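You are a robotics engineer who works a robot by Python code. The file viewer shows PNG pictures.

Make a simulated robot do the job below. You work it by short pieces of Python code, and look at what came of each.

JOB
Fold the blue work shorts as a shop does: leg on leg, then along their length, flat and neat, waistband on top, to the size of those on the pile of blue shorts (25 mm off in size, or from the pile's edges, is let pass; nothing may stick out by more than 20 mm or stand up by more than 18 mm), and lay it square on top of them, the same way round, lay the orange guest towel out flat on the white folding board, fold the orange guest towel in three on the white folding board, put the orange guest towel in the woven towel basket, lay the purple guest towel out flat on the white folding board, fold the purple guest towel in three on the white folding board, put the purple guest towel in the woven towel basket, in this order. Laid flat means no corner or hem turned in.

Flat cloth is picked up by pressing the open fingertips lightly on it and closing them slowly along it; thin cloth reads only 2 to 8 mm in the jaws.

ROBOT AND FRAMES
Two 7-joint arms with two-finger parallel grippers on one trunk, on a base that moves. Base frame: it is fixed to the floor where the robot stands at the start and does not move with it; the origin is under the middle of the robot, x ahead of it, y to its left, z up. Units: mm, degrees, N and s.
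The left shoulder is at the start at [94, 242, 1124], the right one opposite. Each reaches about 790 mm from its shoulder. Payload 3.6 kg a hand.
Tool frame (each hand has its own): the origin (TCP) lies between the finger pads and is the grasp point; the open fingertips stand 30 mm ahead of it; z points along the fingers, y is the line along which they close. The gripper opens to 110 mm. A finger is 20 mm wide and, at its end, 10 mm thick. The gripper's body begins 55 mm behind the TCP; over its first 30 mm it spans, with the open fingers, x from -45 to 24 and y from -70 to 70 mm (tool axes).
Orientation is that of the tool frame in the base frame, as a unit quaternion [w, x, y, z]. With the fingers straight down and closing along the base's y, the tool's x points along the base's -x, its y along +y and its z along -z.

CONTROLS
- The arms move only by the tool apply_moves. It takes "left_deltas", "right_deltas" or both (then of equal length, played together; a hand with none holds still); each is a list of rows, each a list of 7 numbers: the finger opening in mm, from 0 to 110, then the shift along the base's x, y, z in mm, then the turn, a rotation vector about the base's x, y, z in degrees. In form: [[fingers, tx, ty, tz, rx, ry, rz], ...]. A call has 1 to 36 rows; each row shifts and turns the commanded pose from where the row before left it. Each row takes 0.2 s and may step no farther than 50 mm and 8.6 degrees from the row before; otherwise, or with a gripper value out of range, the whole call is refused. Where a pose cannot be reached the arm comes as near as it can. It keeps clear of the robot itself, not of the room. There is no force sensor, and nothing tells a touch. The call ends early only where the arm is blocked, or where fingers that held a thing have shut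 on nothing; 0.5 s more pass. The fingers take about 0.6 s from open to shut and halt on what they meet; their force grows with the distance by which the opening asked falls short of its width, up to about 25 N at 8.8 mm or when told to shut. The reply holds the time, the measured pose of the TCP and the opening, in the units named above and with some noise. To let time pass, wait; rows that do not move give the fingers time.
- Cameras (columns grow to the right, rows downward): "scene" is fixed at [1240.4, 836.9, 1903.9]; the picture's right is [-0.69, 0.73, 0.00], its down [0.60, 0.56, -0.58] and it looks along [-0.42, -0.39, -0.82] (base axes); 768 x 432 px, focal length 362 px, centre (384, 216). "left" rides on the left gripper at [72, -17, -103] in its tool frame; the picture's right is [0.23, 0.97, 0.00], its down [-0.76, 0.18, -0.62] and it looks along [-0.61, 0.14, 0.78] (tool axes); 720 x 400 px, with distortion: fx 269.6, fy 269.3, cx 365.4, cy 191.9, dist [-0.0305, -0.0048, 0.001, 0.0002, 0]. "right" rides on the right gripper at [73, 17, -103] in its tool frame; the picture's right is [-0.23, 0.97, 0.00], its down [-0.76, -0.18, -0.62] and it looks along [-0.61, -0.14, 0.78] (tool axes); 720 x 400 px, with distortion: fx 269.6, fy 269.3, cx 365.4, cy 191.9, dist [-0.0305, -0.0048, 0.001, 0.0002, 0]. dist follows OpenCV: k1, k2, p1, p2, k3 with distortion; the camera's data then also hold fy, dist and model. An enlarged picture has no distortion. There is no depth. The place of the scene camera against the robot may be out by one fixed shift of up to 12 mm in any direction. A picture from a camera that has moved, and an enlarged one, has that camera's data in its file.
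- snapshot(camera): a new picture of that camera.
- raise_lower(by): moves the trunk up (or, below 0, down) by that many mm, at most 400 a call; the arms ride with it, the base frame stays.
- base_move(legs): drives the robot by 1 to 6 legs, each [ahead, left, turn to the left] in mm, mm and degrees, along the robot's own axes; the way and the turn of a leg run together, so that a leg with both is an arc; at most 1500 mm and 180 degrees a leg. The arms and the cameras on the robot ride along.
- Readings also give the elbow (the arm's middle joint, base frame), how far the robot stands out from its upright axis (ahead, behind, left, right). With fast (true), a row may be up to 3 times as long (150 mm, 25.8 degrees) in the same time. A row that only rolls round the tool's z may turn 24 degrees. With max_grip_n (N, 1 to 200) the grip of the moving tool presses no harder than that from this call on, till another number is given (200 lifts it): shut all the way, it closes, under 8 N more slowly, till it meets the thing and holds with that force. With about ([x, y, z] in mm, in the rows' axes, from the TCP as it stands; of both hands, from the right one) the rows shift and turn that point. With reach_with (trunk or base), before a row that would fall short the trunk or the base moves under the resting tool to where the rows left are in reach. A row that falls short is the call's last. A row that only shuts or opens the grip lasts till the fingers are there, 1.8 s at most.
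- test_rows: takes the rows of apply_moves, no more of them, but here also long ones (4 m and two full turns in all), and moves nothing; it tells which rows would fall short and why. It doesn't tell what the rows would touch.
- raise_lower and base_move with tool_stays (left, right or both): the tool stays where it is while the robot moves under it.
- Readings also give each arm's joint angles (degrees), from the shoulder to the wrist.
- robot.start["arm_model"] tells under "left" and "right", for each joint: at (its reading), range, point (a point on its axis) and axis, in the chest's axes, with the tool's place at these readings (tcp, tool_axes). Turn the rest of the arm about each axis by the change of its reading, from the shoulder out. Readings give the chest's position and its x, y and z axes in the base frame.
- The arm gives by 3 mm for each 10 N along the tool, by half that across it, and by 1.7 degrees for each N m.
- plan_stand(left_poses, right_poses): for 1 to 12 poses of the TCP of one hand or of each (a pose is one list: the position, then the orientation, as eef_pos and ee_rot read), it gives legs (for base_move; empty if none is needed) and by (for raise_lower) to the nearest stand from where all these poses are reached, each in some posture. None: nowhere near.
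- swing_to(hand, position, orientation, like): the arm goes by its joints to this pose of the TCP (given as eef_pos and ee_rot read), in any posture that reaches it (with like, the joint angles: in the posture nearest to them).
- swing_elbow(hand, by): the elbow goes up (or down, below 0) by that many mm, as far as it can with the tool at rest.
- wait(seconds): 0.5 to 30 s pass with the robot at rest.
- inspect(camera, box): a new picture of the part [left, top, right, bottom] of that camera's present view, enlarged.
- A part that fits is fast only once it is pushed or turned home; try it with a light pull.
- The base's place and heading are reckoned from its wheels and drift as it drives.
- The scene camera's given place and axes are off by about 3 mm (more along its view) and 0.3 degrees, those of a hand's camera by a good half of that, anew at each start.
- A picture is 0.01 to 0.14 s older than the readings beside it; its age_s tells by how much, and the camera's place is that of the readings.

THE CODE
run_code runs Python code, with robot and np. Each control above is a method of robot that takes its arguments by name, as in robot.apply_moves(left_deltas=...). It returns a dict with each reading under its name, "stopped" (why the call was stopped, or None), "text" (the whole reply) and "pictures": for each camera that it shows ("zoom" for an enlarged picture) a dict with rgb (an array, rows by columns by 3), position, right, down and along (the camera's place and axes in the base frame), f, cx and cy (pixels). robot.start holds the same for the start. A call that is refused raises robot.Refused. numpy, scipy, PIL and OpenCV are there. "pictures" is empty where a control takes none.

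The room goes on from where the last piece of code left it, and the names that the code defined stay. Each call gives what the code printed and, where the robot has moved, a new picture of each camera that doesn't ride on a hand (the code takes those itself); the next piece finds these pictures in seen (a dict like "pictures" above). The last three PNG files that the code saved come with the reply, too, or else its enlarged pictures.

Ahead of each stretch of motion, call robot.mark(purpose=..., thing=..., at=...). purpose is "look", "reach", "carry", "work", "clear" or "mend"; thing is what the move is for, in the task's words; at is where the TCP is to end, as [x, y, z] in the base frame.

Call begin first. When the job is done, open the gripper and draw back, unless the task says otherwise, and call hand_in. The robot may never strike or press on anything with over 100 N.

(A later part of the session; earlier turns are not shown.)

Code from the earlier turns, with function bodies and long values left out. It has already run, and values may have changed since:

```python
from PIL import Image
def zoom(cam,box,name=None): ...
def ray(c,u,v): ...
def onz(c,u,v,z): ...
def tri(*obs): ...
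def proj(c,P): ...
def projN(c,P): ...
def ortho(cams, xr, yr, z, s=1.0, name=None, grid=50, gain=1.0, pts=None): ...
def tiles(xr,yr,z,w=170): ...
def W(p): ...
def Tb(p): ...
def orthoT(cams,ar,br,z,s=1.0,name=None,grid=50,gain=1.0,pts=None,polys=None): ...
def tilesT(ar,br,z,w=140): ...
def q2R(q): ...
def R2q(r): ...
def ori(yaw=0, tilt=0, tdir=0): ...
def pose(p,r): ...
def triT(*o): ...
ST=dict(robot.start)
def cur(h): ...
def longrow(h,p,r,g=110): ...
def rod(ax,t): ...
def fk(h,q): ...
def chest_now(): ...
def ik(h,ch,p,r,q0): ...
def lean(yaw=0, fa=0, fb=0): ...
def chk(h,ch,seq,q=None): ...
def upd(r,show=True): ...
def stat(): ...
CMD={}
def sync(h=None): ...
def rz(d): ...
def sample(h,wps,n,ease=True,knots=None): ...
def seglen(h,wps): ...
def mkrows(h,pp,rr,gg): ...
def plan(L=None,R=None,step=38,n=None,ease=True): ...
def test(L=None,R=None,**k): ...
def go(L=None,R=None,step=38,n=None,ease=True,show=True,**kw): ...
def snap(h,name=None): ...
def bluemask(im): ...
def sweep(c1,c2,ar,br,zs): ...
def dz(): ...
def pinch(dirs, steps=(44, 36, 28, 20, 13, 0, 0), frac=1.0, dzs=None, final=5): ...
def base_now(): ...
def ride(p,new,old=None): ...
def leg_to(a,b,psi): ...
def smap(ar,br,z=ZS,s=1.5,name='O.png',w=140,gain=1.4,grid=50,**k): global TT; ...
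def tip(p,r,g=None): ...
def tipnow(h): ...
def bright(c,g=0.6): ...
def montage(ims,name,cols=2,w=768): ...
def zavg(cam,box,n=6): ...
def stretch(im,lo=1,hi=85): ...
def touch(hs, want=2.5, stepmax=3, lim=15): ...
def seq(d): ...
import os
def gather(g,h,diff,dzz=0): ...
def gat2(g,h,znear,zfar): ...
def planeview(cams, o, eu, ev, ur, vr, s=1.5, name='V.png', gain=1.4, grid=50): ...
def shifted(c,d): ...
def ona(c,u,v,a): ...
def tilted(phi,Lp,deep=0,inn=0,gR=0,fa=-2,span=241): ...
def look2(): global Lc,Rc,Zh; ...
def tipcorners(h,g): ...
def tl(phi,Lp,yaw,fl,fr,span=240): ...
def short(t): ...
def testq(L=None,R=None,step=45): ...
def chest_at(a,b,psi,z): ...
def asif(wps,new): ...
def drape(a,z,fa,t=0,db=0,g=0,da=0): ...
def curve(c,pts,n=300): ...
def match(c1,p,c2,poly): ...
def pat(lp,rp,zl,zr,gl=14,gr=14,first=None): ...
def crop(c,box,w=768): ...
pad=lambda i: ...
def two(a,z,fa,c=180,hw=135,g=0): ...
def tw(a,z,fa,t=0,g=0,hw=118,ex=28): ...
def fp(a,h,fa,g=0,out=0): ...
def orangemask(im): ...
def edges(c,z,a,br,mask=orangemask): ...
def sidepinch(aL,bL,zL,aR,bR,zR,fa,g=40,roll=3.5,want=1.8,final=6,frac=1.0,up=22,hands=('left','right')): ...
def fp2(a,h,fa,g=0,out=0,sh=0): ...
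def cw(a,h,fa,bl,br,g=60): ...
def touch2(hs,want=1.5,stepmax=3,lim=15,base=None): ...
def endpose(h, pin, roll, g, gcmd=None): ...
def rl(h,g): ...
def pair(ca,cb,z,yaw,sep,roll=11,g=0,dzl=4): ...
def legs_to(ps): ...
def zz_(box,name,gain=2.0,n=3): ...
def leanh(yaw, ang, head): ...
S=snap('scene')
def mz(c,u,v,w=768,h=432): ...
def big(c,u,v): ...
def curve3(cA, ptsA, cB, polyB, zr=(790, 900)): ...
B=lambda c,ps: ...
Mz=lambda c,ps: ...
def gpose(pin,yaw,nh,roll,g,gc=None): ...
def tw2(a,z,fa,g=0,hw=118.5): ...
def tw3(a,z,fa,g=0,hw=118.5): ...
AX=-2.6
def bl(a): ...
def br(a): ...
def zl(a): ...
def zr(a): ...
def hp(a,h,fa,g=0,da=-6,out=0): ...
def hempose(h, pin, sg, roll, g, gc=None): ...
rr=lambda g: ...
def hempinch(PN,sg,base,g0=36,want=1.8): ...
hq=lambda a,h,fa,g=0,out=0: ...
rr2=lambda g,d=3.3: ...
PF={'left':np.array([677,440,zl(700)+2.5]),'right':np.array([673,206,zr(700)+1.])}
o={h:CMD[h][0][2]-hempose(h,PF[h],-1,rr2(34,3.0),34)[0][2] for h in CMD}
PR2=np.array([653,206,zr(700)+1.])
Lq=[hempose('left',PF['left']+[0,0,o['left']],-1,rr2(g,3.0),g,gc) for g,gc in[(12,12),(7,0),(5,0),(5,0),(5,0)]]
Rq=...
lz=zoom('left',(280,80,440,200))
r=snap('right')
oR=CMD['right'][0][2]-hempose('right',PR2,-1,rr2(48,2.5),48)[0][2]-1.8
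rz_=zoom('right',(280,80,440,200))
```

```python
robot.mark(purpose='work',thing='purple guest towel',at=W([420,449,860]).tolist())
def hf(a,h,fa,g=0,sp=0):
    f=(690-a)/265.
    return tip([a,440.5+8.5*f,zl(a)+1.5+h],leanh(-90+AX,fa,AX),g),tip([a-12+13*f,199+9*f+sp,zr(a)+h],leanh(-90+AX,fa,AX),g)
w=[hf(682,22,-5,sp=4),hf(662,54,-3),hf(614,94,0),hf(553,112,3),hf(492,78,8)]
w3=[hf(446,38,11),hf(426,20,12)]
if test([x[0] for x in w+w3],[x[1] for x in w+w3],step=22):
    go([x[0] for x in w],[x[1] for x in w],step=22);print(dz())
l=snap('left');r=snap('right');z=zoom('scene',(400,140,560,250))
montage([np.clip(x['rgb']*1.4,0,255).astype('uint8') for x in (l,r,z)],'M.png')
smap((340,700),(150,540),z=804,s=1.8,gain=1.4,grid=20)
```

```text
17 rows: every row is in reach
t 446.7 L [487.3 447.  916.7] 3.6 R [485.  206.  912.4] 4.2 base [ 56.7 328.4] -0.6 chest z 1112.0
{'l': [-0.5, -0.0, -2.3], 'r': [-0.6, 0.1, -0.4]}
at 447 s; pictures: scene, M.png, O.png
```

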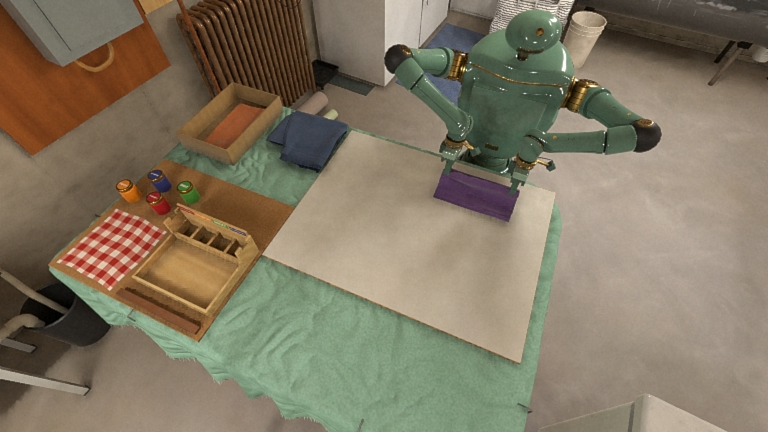

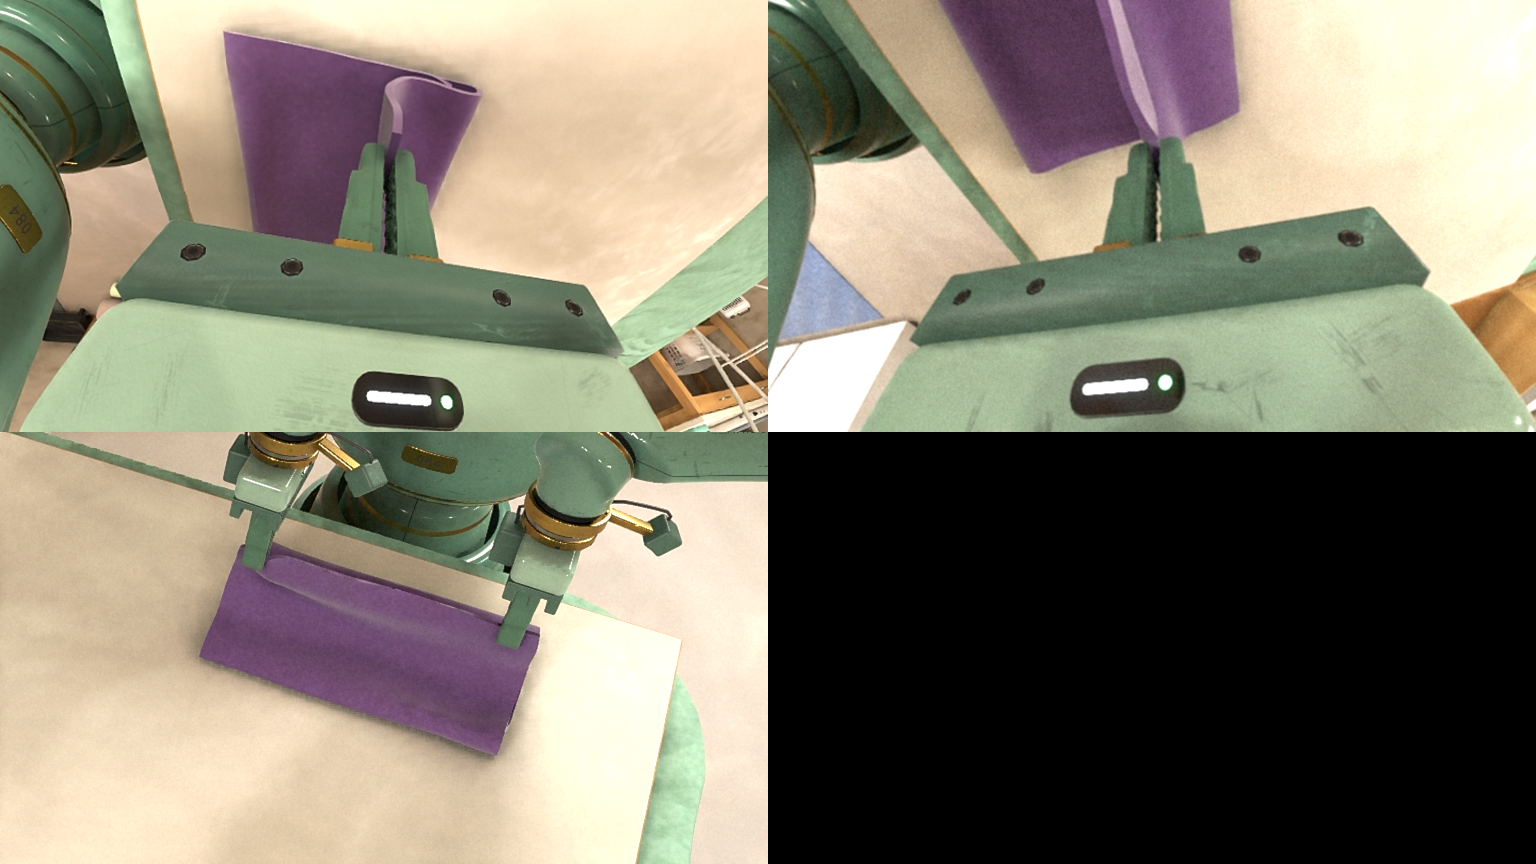

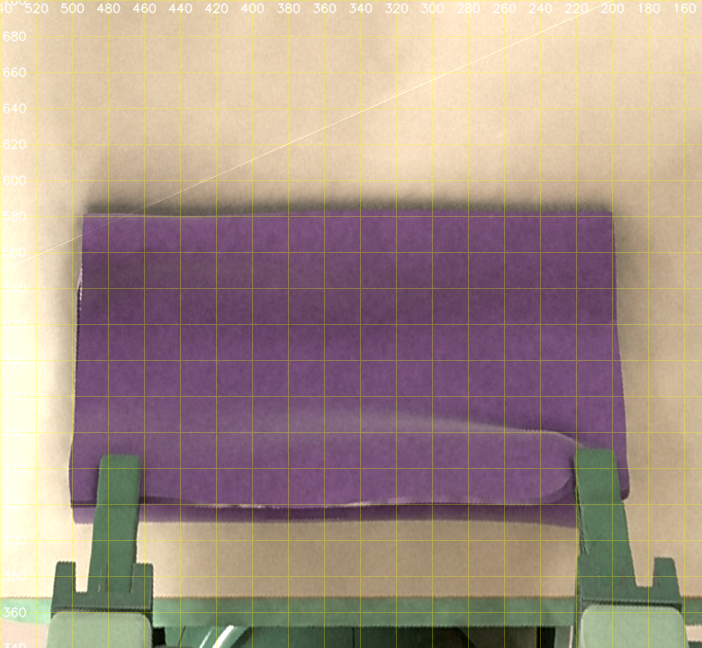

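```python
go([x[0] for x in w3],[x[1] for x in w3],step=16);print(dz())
l=snap('left');r=snap('right');z=zoom('scene',(400,140,560,250))
montage([np.clip(x['rgb']*1.4,0,255).astype('uint8') for x in (l,r,z)],'M.png')
smap((340,700),(150,540),z=804,s=1.8,gain=1.4,grid=20)
```

```text
t 448.5 L [419.2 448.8 858.6] 3.6 R [420.5 208.3 855. ] 4.5 base [ 56.7 328.4] -0.6 chest z 1112.0
{'l': [-0.6, -0.4, -1.5], 'r': [-0.3, 0.0, 0.3]}
at 448 s; pictures: scene, M.png, O.png
```

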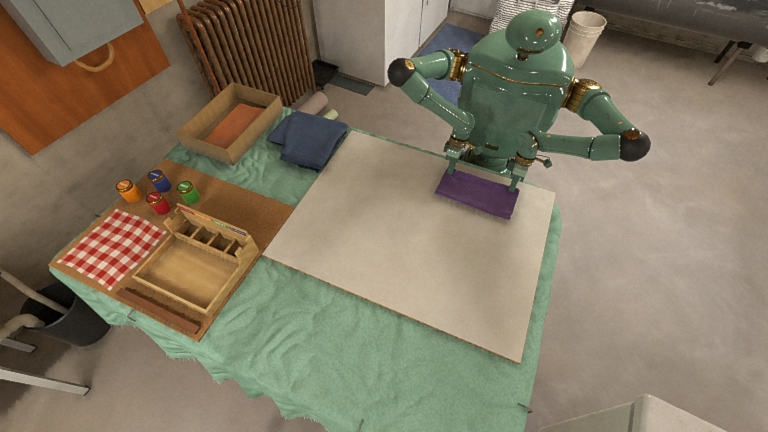

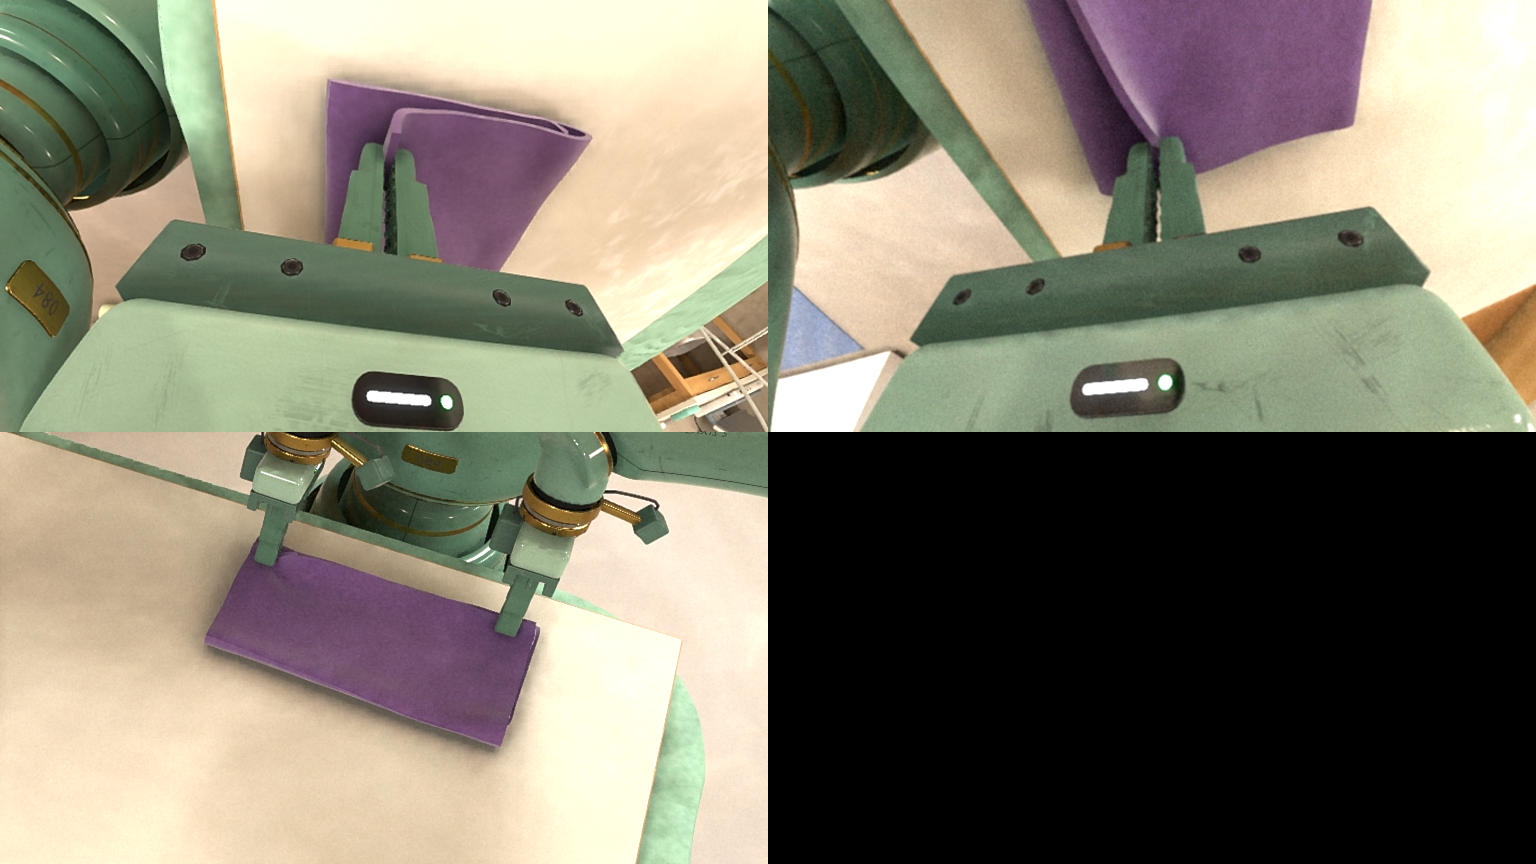

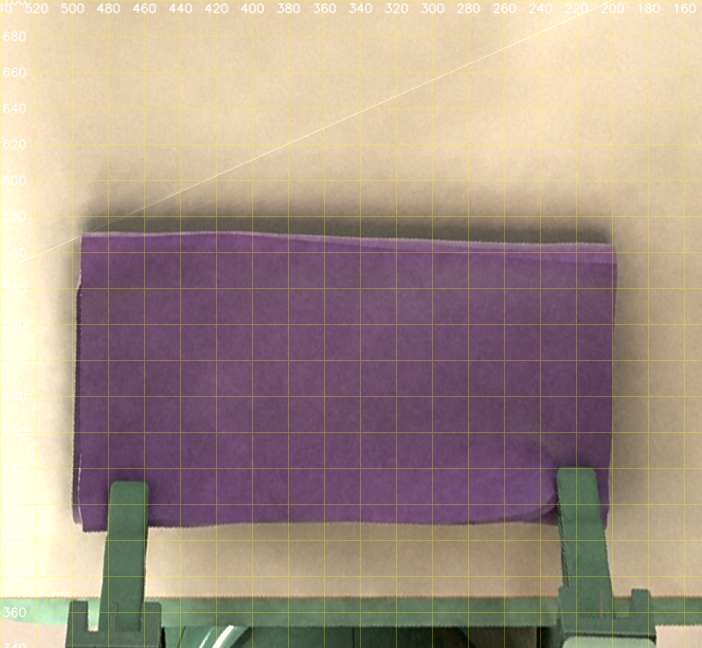

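```python
robot.mark(purpose='clear',thing='purple guest towel',at=W([480,440,925]).tolist())
w=[hf(423,19,11,14),hf(417,19,9,24)]
w2=[hf(396,18,4,24),hf(389,34,2,26)]
L=[x[0] for x in w2]+[tip([420,446,885],leanh(-70,0,0),45),tip([480,440,895],lean(-2,0,-6),62)]
R=[x[1] for x in w2]+[tip([417,212,880],leanh(-70,0,0),45),tip([473,218,890],lean(-2,0,6),62)]
if test([x[0] for x in w]+L,[x[1] for x in w]+R,step=24):
    seq({'left':[x[0] for x in w],'right':[x[1] for x in w]})
    go(L,R,step=24);print(dz())
    upd(robot.wait(seconds=2))
l=snap('left');r=snap('right');z=zoom('scene',(410,150,540,235))
montage([np.clip(x['rgb']*1.4,0,255).astype('uint8') for x in (l,r,z)],'M.png')
smap((340,700),(150,540),z=804,s=1.8,gain=1.4,grid=20)
```

```text
25 rows: every row is in reach
t 449.2 L [412.4 449.  857.4] 24.1 R [414.1 208.5 854.1] 24.1 base [ 56.7 328.3] -0.6 chest z 1111.9
t 454.5 L [479.6 443.3 923.3] 62.4 R [473.1 214.7 919.6] 61.9 base [ 56.7 328.3] -0.6 chest z 1112.6
{'l': [-0.4, 0.1, -1.5], 'r': [0.1, -0.2, -0.2]}
t 456.5 L [479.6 443.3 923.2] 62.4 R [473.  214.8 919.7] 61.9 base [ 56.7 328.4] -0.6 chest z 1112.6
at 456 s; pictures: scene, M.png, O.png
```

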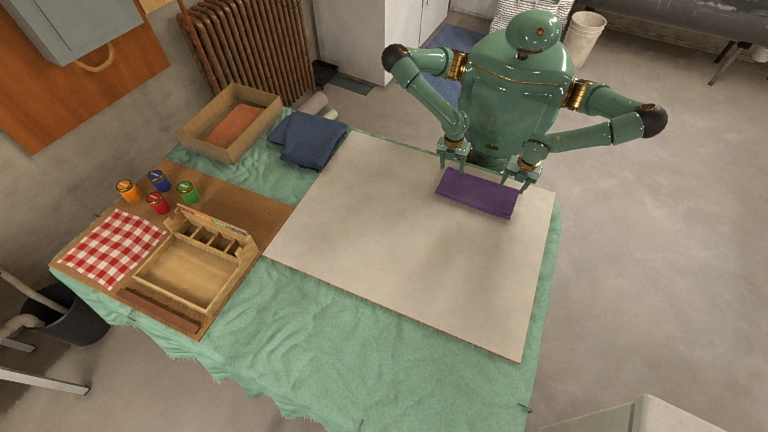

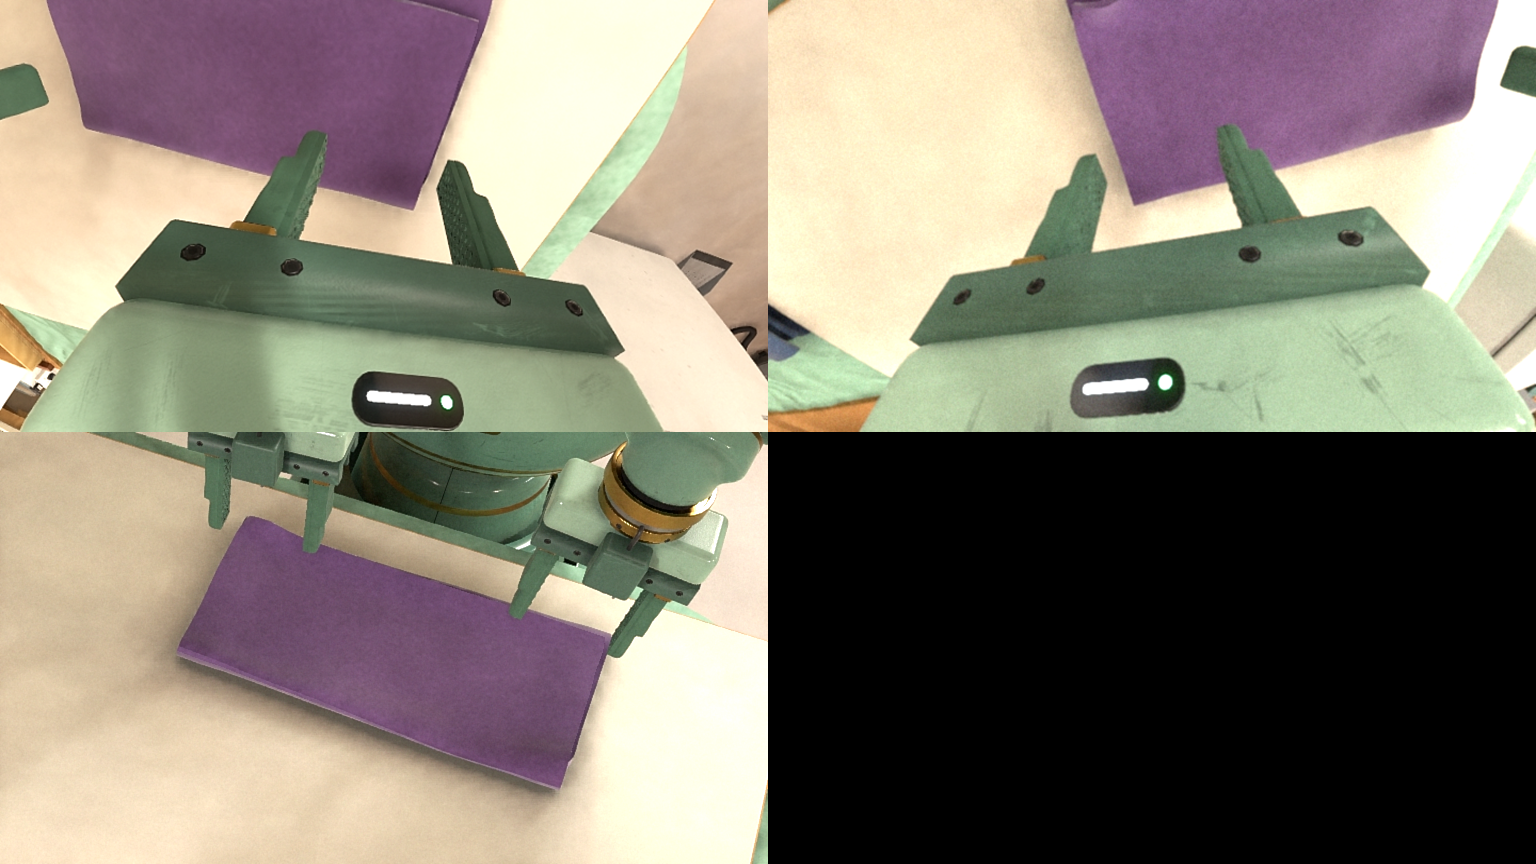

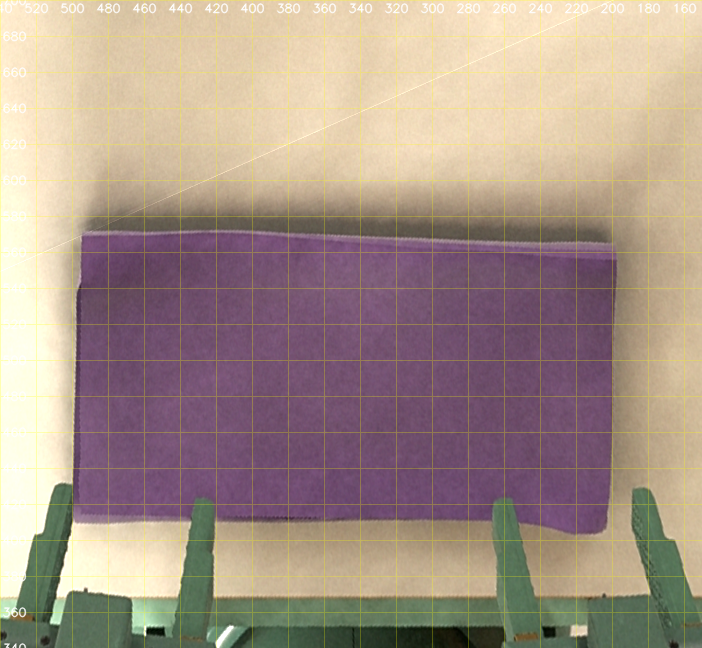

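```python
rz_=zoom('right',(255,0,395,70));u,v=projN(S,W([412,212,806])[None]);z=zoom('scene',(u[0]-22,v[0]-12,u[0]+22,v[0]+12));lz=zoom('left',(0,0,160,90))
montage([np.clip(x['rgb']*1.7,0,255).astype('uint8') for x in (rz_,z,lz)],'M.png')
orthoT([l],(370,600),(380,520),817,3.5,'OL.png',grid=20,gain=1.3)
orthoT([r],(370,600),(140,280),812,3.5,'OR.png',grid=20,gain=1.3)
a_=[np.array(Image.open(x)) for x in('OL.png','OR.png')];Image.fromarray(np.hstack(a_)).save('V.png');[os.remove(x) for x in('OL.png','OR.png')]
```

```text
at 456 s; pictures: M.png, V.png
```

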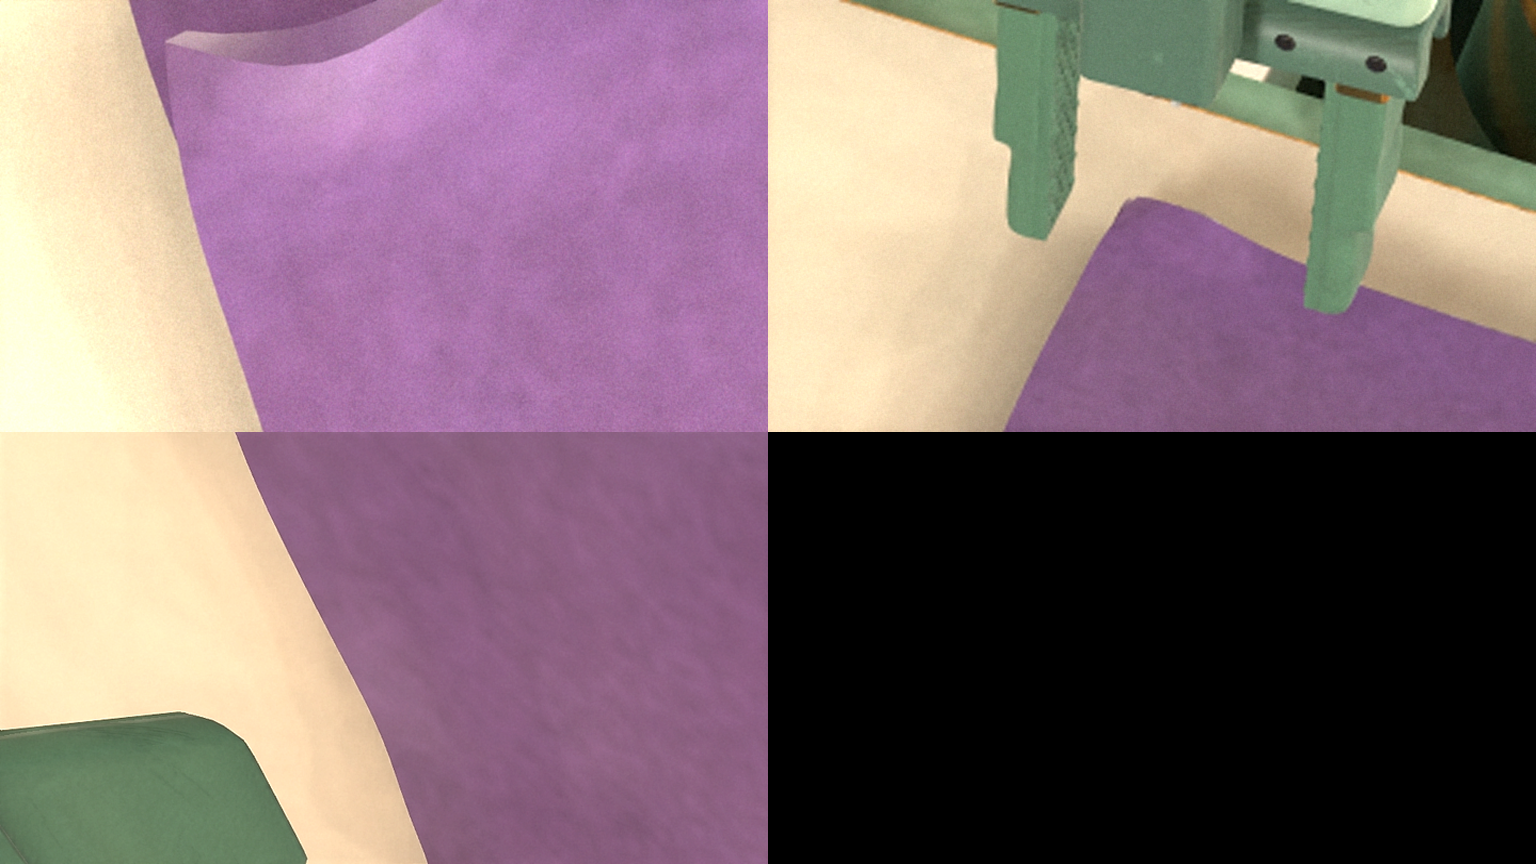

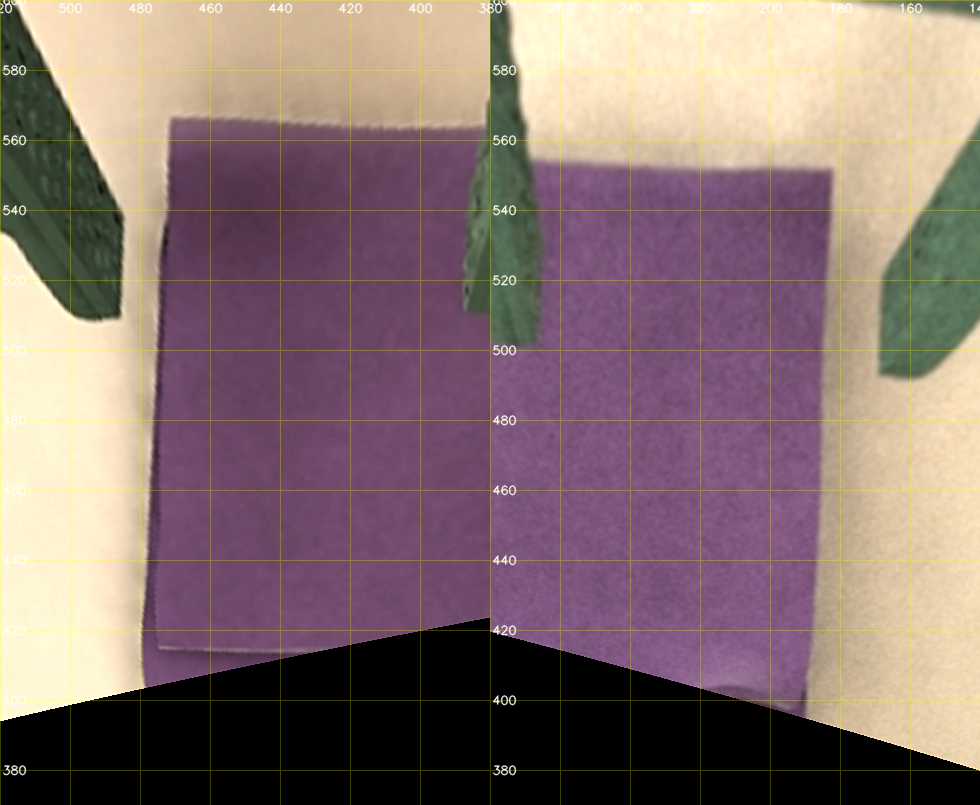

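```python
def endpose2(h,pin,roll,g,gcmd=None,yaw=-2.5):
    return gpose(pin,yaw,(-90 if h=='left' else 90)+yaw,roll,g,gcmd)
PIN={'left':np.array([481,476.5+3.5-61.5,816.5]),'right':np.array([476,185-3.5+61.5,811.5])}
DH={'left':9.0,'right':8.3}
robot.mark(purpose='reach',thing='purple guest towel',at=W([481,430,843]).tolist())
LR=[[endpose2(h,PIN[h]+[0,0,25],rl(h,62),62),endpose2(h,PIN[h]+[0,0,1 if h=='right' else 2],rl(h,62),62)] for h in('left','right')]
if test(*LR,step=22):
    go(*LR,step=22);print(dz())
    touch2(['left','right'],want=2.4,stepmax=2,lim=9,base={'left':-1.5,'right':-0.2})
    off={h:CMD[h][0][2]-endpose2(h,PIN[h],rl(h,62),62)[0][2]-0.4 for h in CMD};print(off)
    seq({h:[endpose2(h,PIN[h]+[0,0,off[h]],rl(h,g),g) for g in [56,50,44,38,32]] for h in CMD});print(dz())
l=snap('left');r=snap('right');z=zoom('scene',(410,150,540,235))
montage([np.clip(x['rgb']*1.5,0,255).astype('uint8') for x in (l,r,z)],'M.png')
```

```text
4 rows: every row is in reach
t 457.7 L [482.1 453.2 843.4] 62.7 R [474.6 208.9 839.1] 62.2 base [ 56.6 328.4] -0.6 chest z 1112.1
{'l': [-0.4, 0.2, -1.0], 'r': [0.1, 0.1, 0.4]}
{'l': [-0.5, 0.7, -1.2], 'r': [0.2, -0.1, 0.4]}
{'l': [-0.6, 0.7, -0.2], 'r': [0.0, 0.2, 1.9]}
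{'l': [-0.6, 0.6, 0.6], 'r': [0.0, 0.1, 1.9]}
t 459.6 L [481.9 453.6 839.9] 61.6 R [474.5 208.8 836.6] 61.9 base [ 56.7 328.4] -0.6 chest z 1111.8
{'left': np.float64(-3.489702249476545), 'right': np.float64(-3.4)}
t 461.0 L [481.  440.3 839.9] 31.4 R [474.6 221.7 836.8] 30.8 base [ 56.7 328.4] -0.6 chest z 1111.9
{'l': [-0.9, 0.7, 0.3], 'r': [-0.5, -0.5, 1.8]}
at 461 s; pictures: scene, M.png
```

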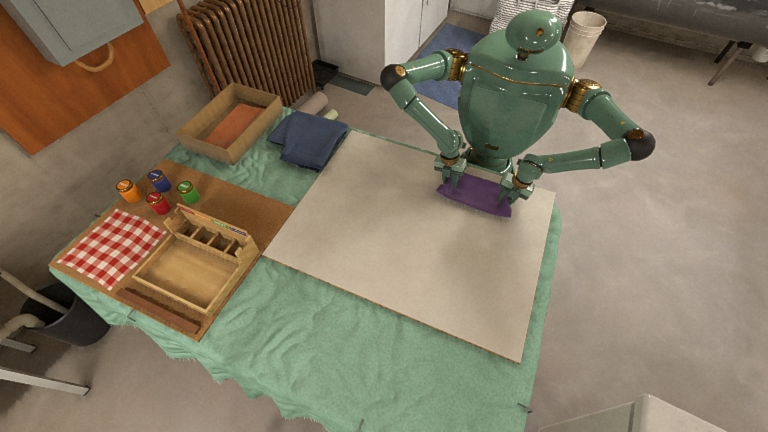

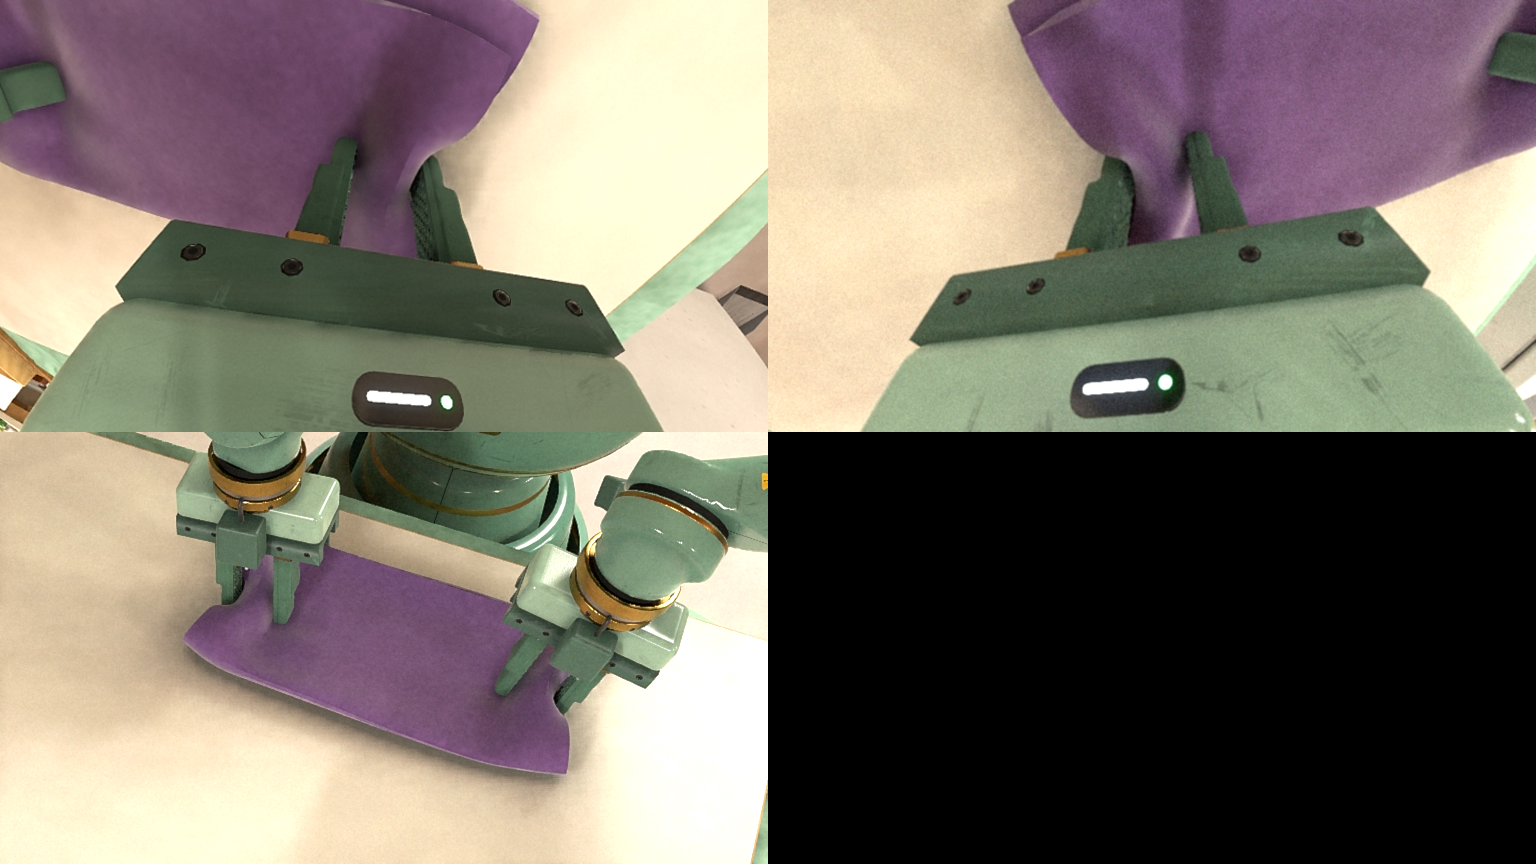

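```python
seq({h:[endpose2(h,PIN[h]+[0,0,off[h]+o_],rl(h,g),g,gc) for g,gc,o_ in [(26,26,0),(20,20,0.3),(17,13,0.8),(16,0,1.2),(16,0,1.5),(16,0,1.8)]] for h in CMD});print(dz())
tl,tr=tipnow('left'),tipnow('right');print(tl,tr)
c0=(tl+tr)/2;sep0=np.linalg.norm((tl-tr)[:2]);yaw0=np.degrees(np.arctan2(*(tl-tr)[1::-1]))-90;print(c0,sep0,yaw0)
if min(ST['left_gripper_width'],ST['right_gripper_width'])>6:
    robot.mark(purpose='carry',thing='purple guest towel',at=W([545,-765,860]).tolist())
    w=[pair(c0[0]+3,c0[1],835,yaw0,sep0-3,dzl=3),pair(c0[0]+25,c0[1]+5,890,yaw0-3,sep0-10,dzl=3)]
    if test([x[0] for x in w],[x[1] for x in w],step=22):
        go([x[0] for x in w],[x[1] for x in w],step=22);print(dz())
l=snap('left');r=snap('right');z=zoom('scene',(410,130,550,230))
montage([np.clip(x['rgb']*1.5,0,255).astype('uint8') for x in (l,r,z)],'M.png')
```

```text
t 462.8 L [480.8 432.3 843.4] 13.4 R [474.4 228.9 840.1] 13.7 base [ 56.7 328.3] -0.6 chest z 1111.9
{'l': [-0.8, 0.6, 0.5], 'r': [-1.1, -1.2, 1.9]}
[480.5 427.2 813.9] [474.6 234.  810.5]
[477.6 330.6 812.2] 193.2430065536447 -1.7670198699175472
4 rows: every row is in reach
t 464.2 L [510.3 432.4 920.5] 12.0 R [494.5 239.  916.2] 11.8 base [ 56.7 328.3] -0.6 chest z 1111.4
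{'l': [-0.3, -0.1, -1.9], 'r': [0.0, 0.5, -0.2]}
at 464 s; pictures: scene, M.png
```

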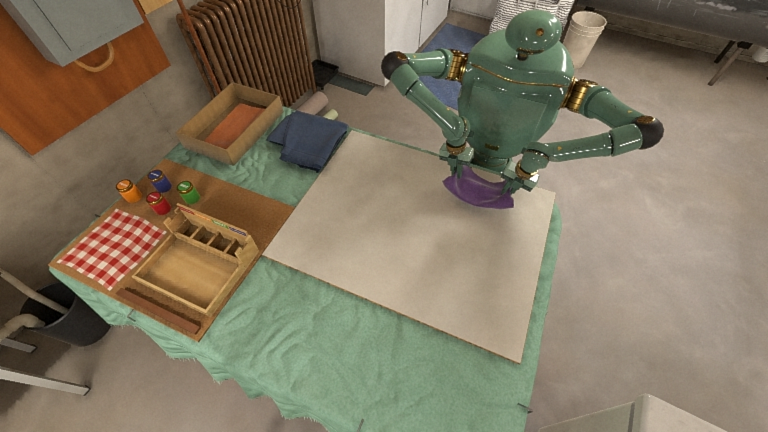

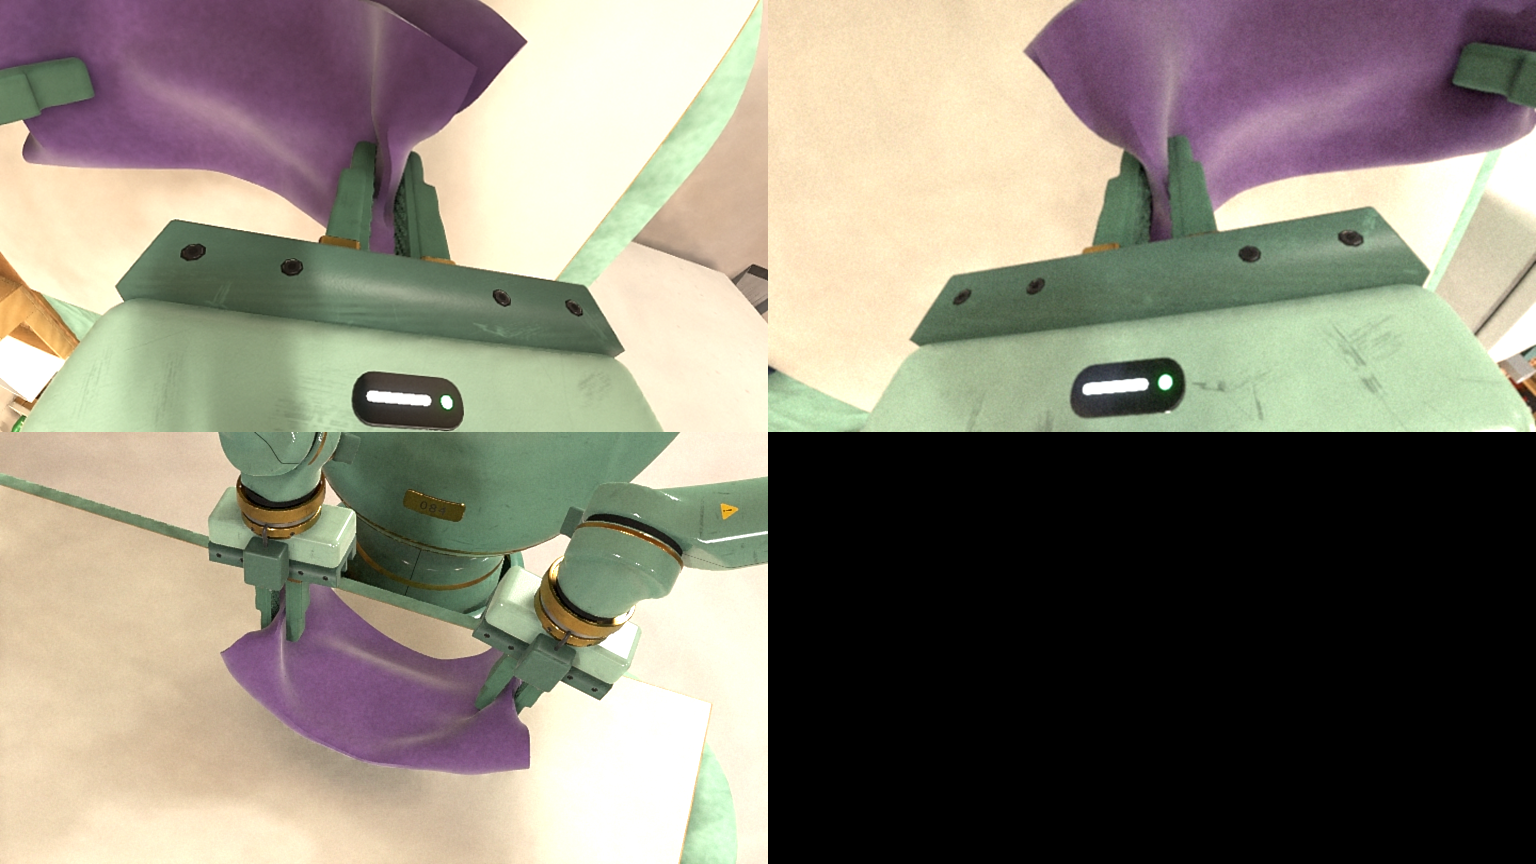

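```python
NEW=(45,-520,-35,1112)
tgt=asif(list(pair(533,-772,1000,-92,183)),NEW);c=(np.array(tgt[0][0])+np.array(tgt[1][0]))/2;print(c)
yf=-92+35+base_now()[2]
w=[pair(545,355,940,-20,183,dzl=3),pair(585,385,980,-40,183,dzl=3),pair(c[0],c[1],1000,yf,183,dzl=3)]
if test([x[0] for x in w],[x[1] for x in w],step=30):
    go([x[0] for x in w],[x[1] for x in w],step=30);print(dz())
    if min(ST['left_gripper_width'],ST['right_gripper_width'])>6:
        lg=legs_to([(34,-96,-17.8),NEW[:3]]);print(lg)
        r_=robot.base_move(legs=lg);upd(r_);print(r_['stopped']);sync()
l=snap('left');r=snap('right')
z=zoom('scene',(150,30,350,175),'Z.png')
orthoT([l],(300,850),(-960,-560),882,1.6,'OL.png',grid=50,gain=2.0)
orthoT([r],(300,850),(-960,-560),876,1.6,'OR.png',grid=50,gain=2.0)
a_=np.array(Image.open('OL.png'));b_=np.array(Image.open('OR.png'));Image.fromarray(np.hstack([a_,b_])).save('V.png');os.remove('OL.png');os.remove('OR.png')
montage([np.clip(x['rgb']*1.5,0,255).astype('uint8') for x in (l,r)],'M.png')
print(tipnow('left'),tipnow('right'))
```

```text
[ 603.8  397.3 1028.4]
11 rows: every row is in reach
t 467.6 L [ 685.6  449.2 1030.5] 11.5 R [ 521.3  345.4 1025.9] 11.2 base [ 56.7 328.4] -0.6 chest z 1111.9
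{'l': [-0.3, -0.2, -1.9], 'r': [-0.4, 0.2, -0.5]}
[[45.61353940384554, -424.17264945325707, -17.200000000000003], [199.12500145718016, -376.30219217998894, -17.2]]
t 473.7 L [ 632.7 -776.7 1030.5] 11.5 R [ 438.4 -769.7 1025.9] 10.9 base [  39.1 -518.8] -35.1 chest z 1111.9
None
[ 627.1 -776.6 1001. ] [ 444.1 -769.9  996.4]
at 474 s; pictures: scene, Z.png, V.png, M.png
```

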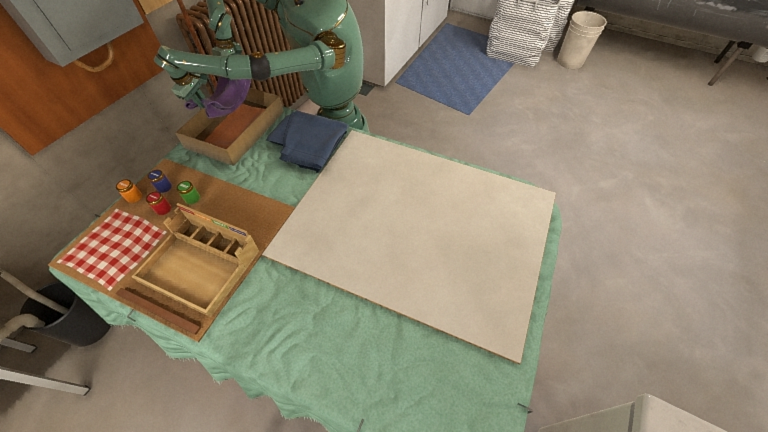

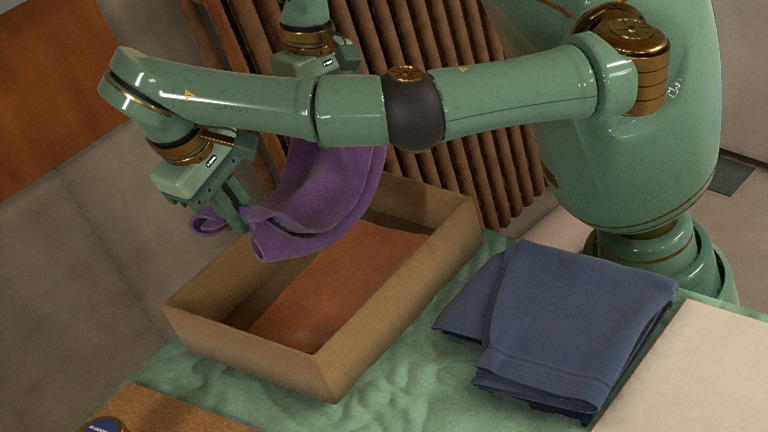

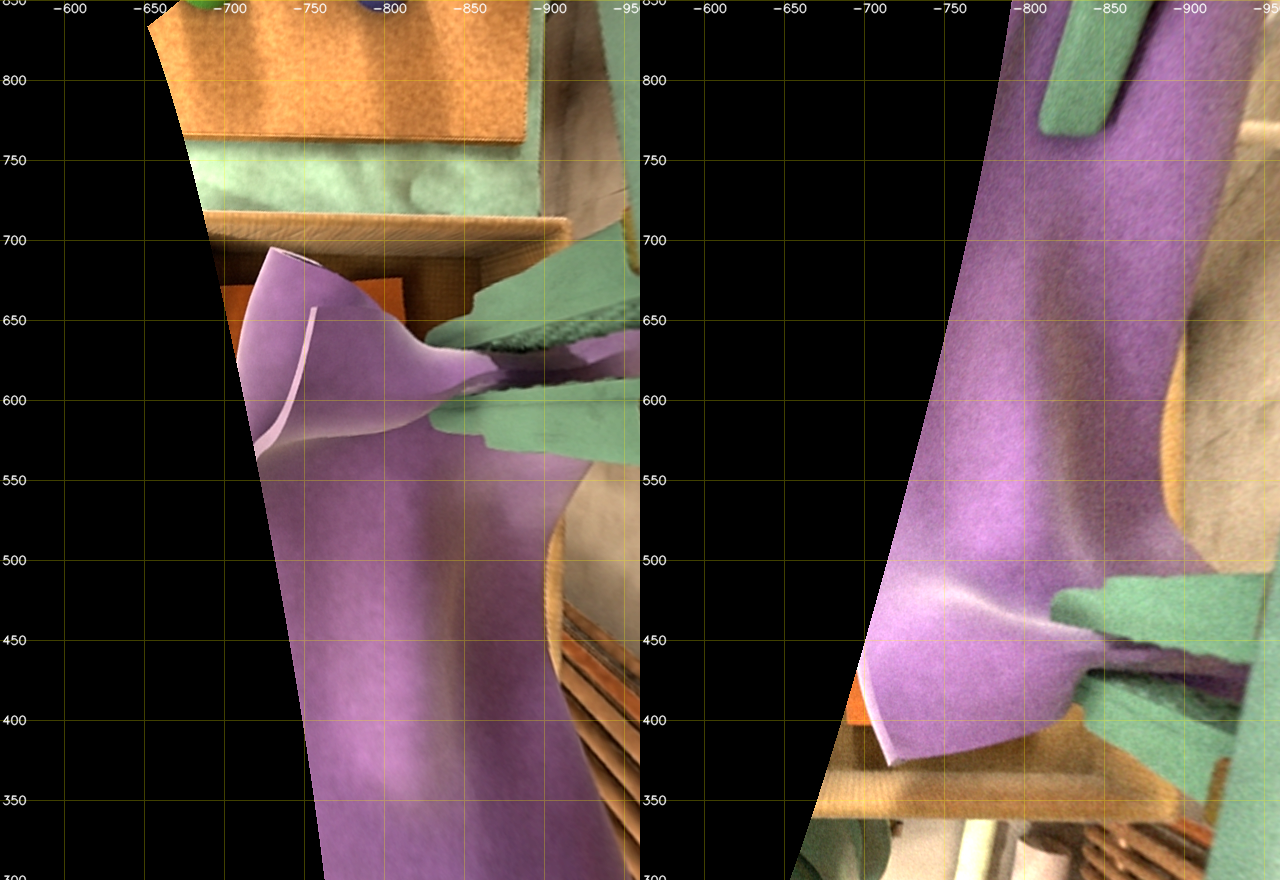

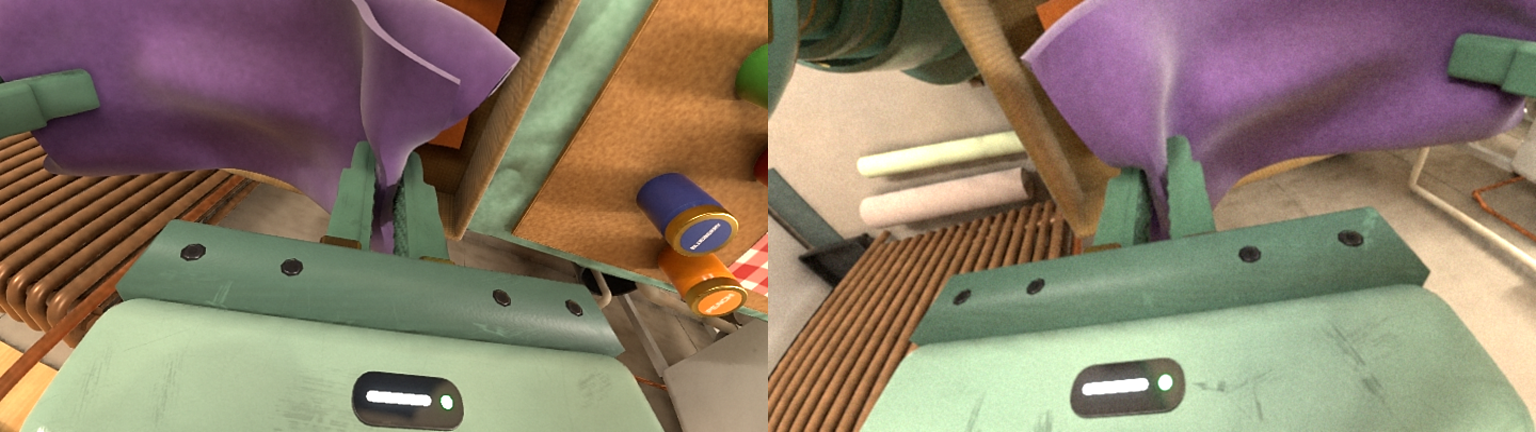

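```python
robot.mark(purpose='carry',thing='purple guest towel',at=W([629,-762,865]).tolist())
w=[pair(533,-765,935,-92,184,roll=10,dzl=3),pair(533,-761,872,-91.5,189,roll=6,dzl=3),pair(533,-761,838,-91.5,192,roll=4,dzl=3)]
if test([x[0] for x in w],[x[1] for x in w],step=26):
    go([x[0] for x in w],[x[1] for x in w],step=26);print(dz())
l=snap('left');r=snap('right')
montage([np.clip(x['rgb']*1.7,0,255).astype('uint8') for x in (l,r)],'M.png')
z=zoom('scene',(165,70,305,170));Image.fromarray(np.clip(z['rgb']*1.5,0,255).astype('uint8')).save('Z.png')
orthoT([l],(300,800),(-960,-600),820,1.7,'OL.png',grid=50,gain=2.0)
orthoT([r],(300,800),(-960,-600),813,1.7,'OR.png',grid=50,gain=2.0)
a_=np.array(Image.open('OL.png'));b_=np.array(Image.open('OR.png'));Image.fromarray(np.hstack([a_,b_])).save('O.png');os.remove('OL.png');os.remove('OR.png')
```

```text
7 rows: every row is in reach
t 476.3 L [ 630.3 -763.6  871.1] 11.5 R [ 434.4 -759.1  864.6] 10.9 base [  39.1 -518.8] -35.2 chest z 1111.9
{'l': [-0.7, -0.1, 0.2], 'r': [-0.5, -0.7, -0.3]}
at 476 s; pictures: scene, M.png, Z.png, O.png
```

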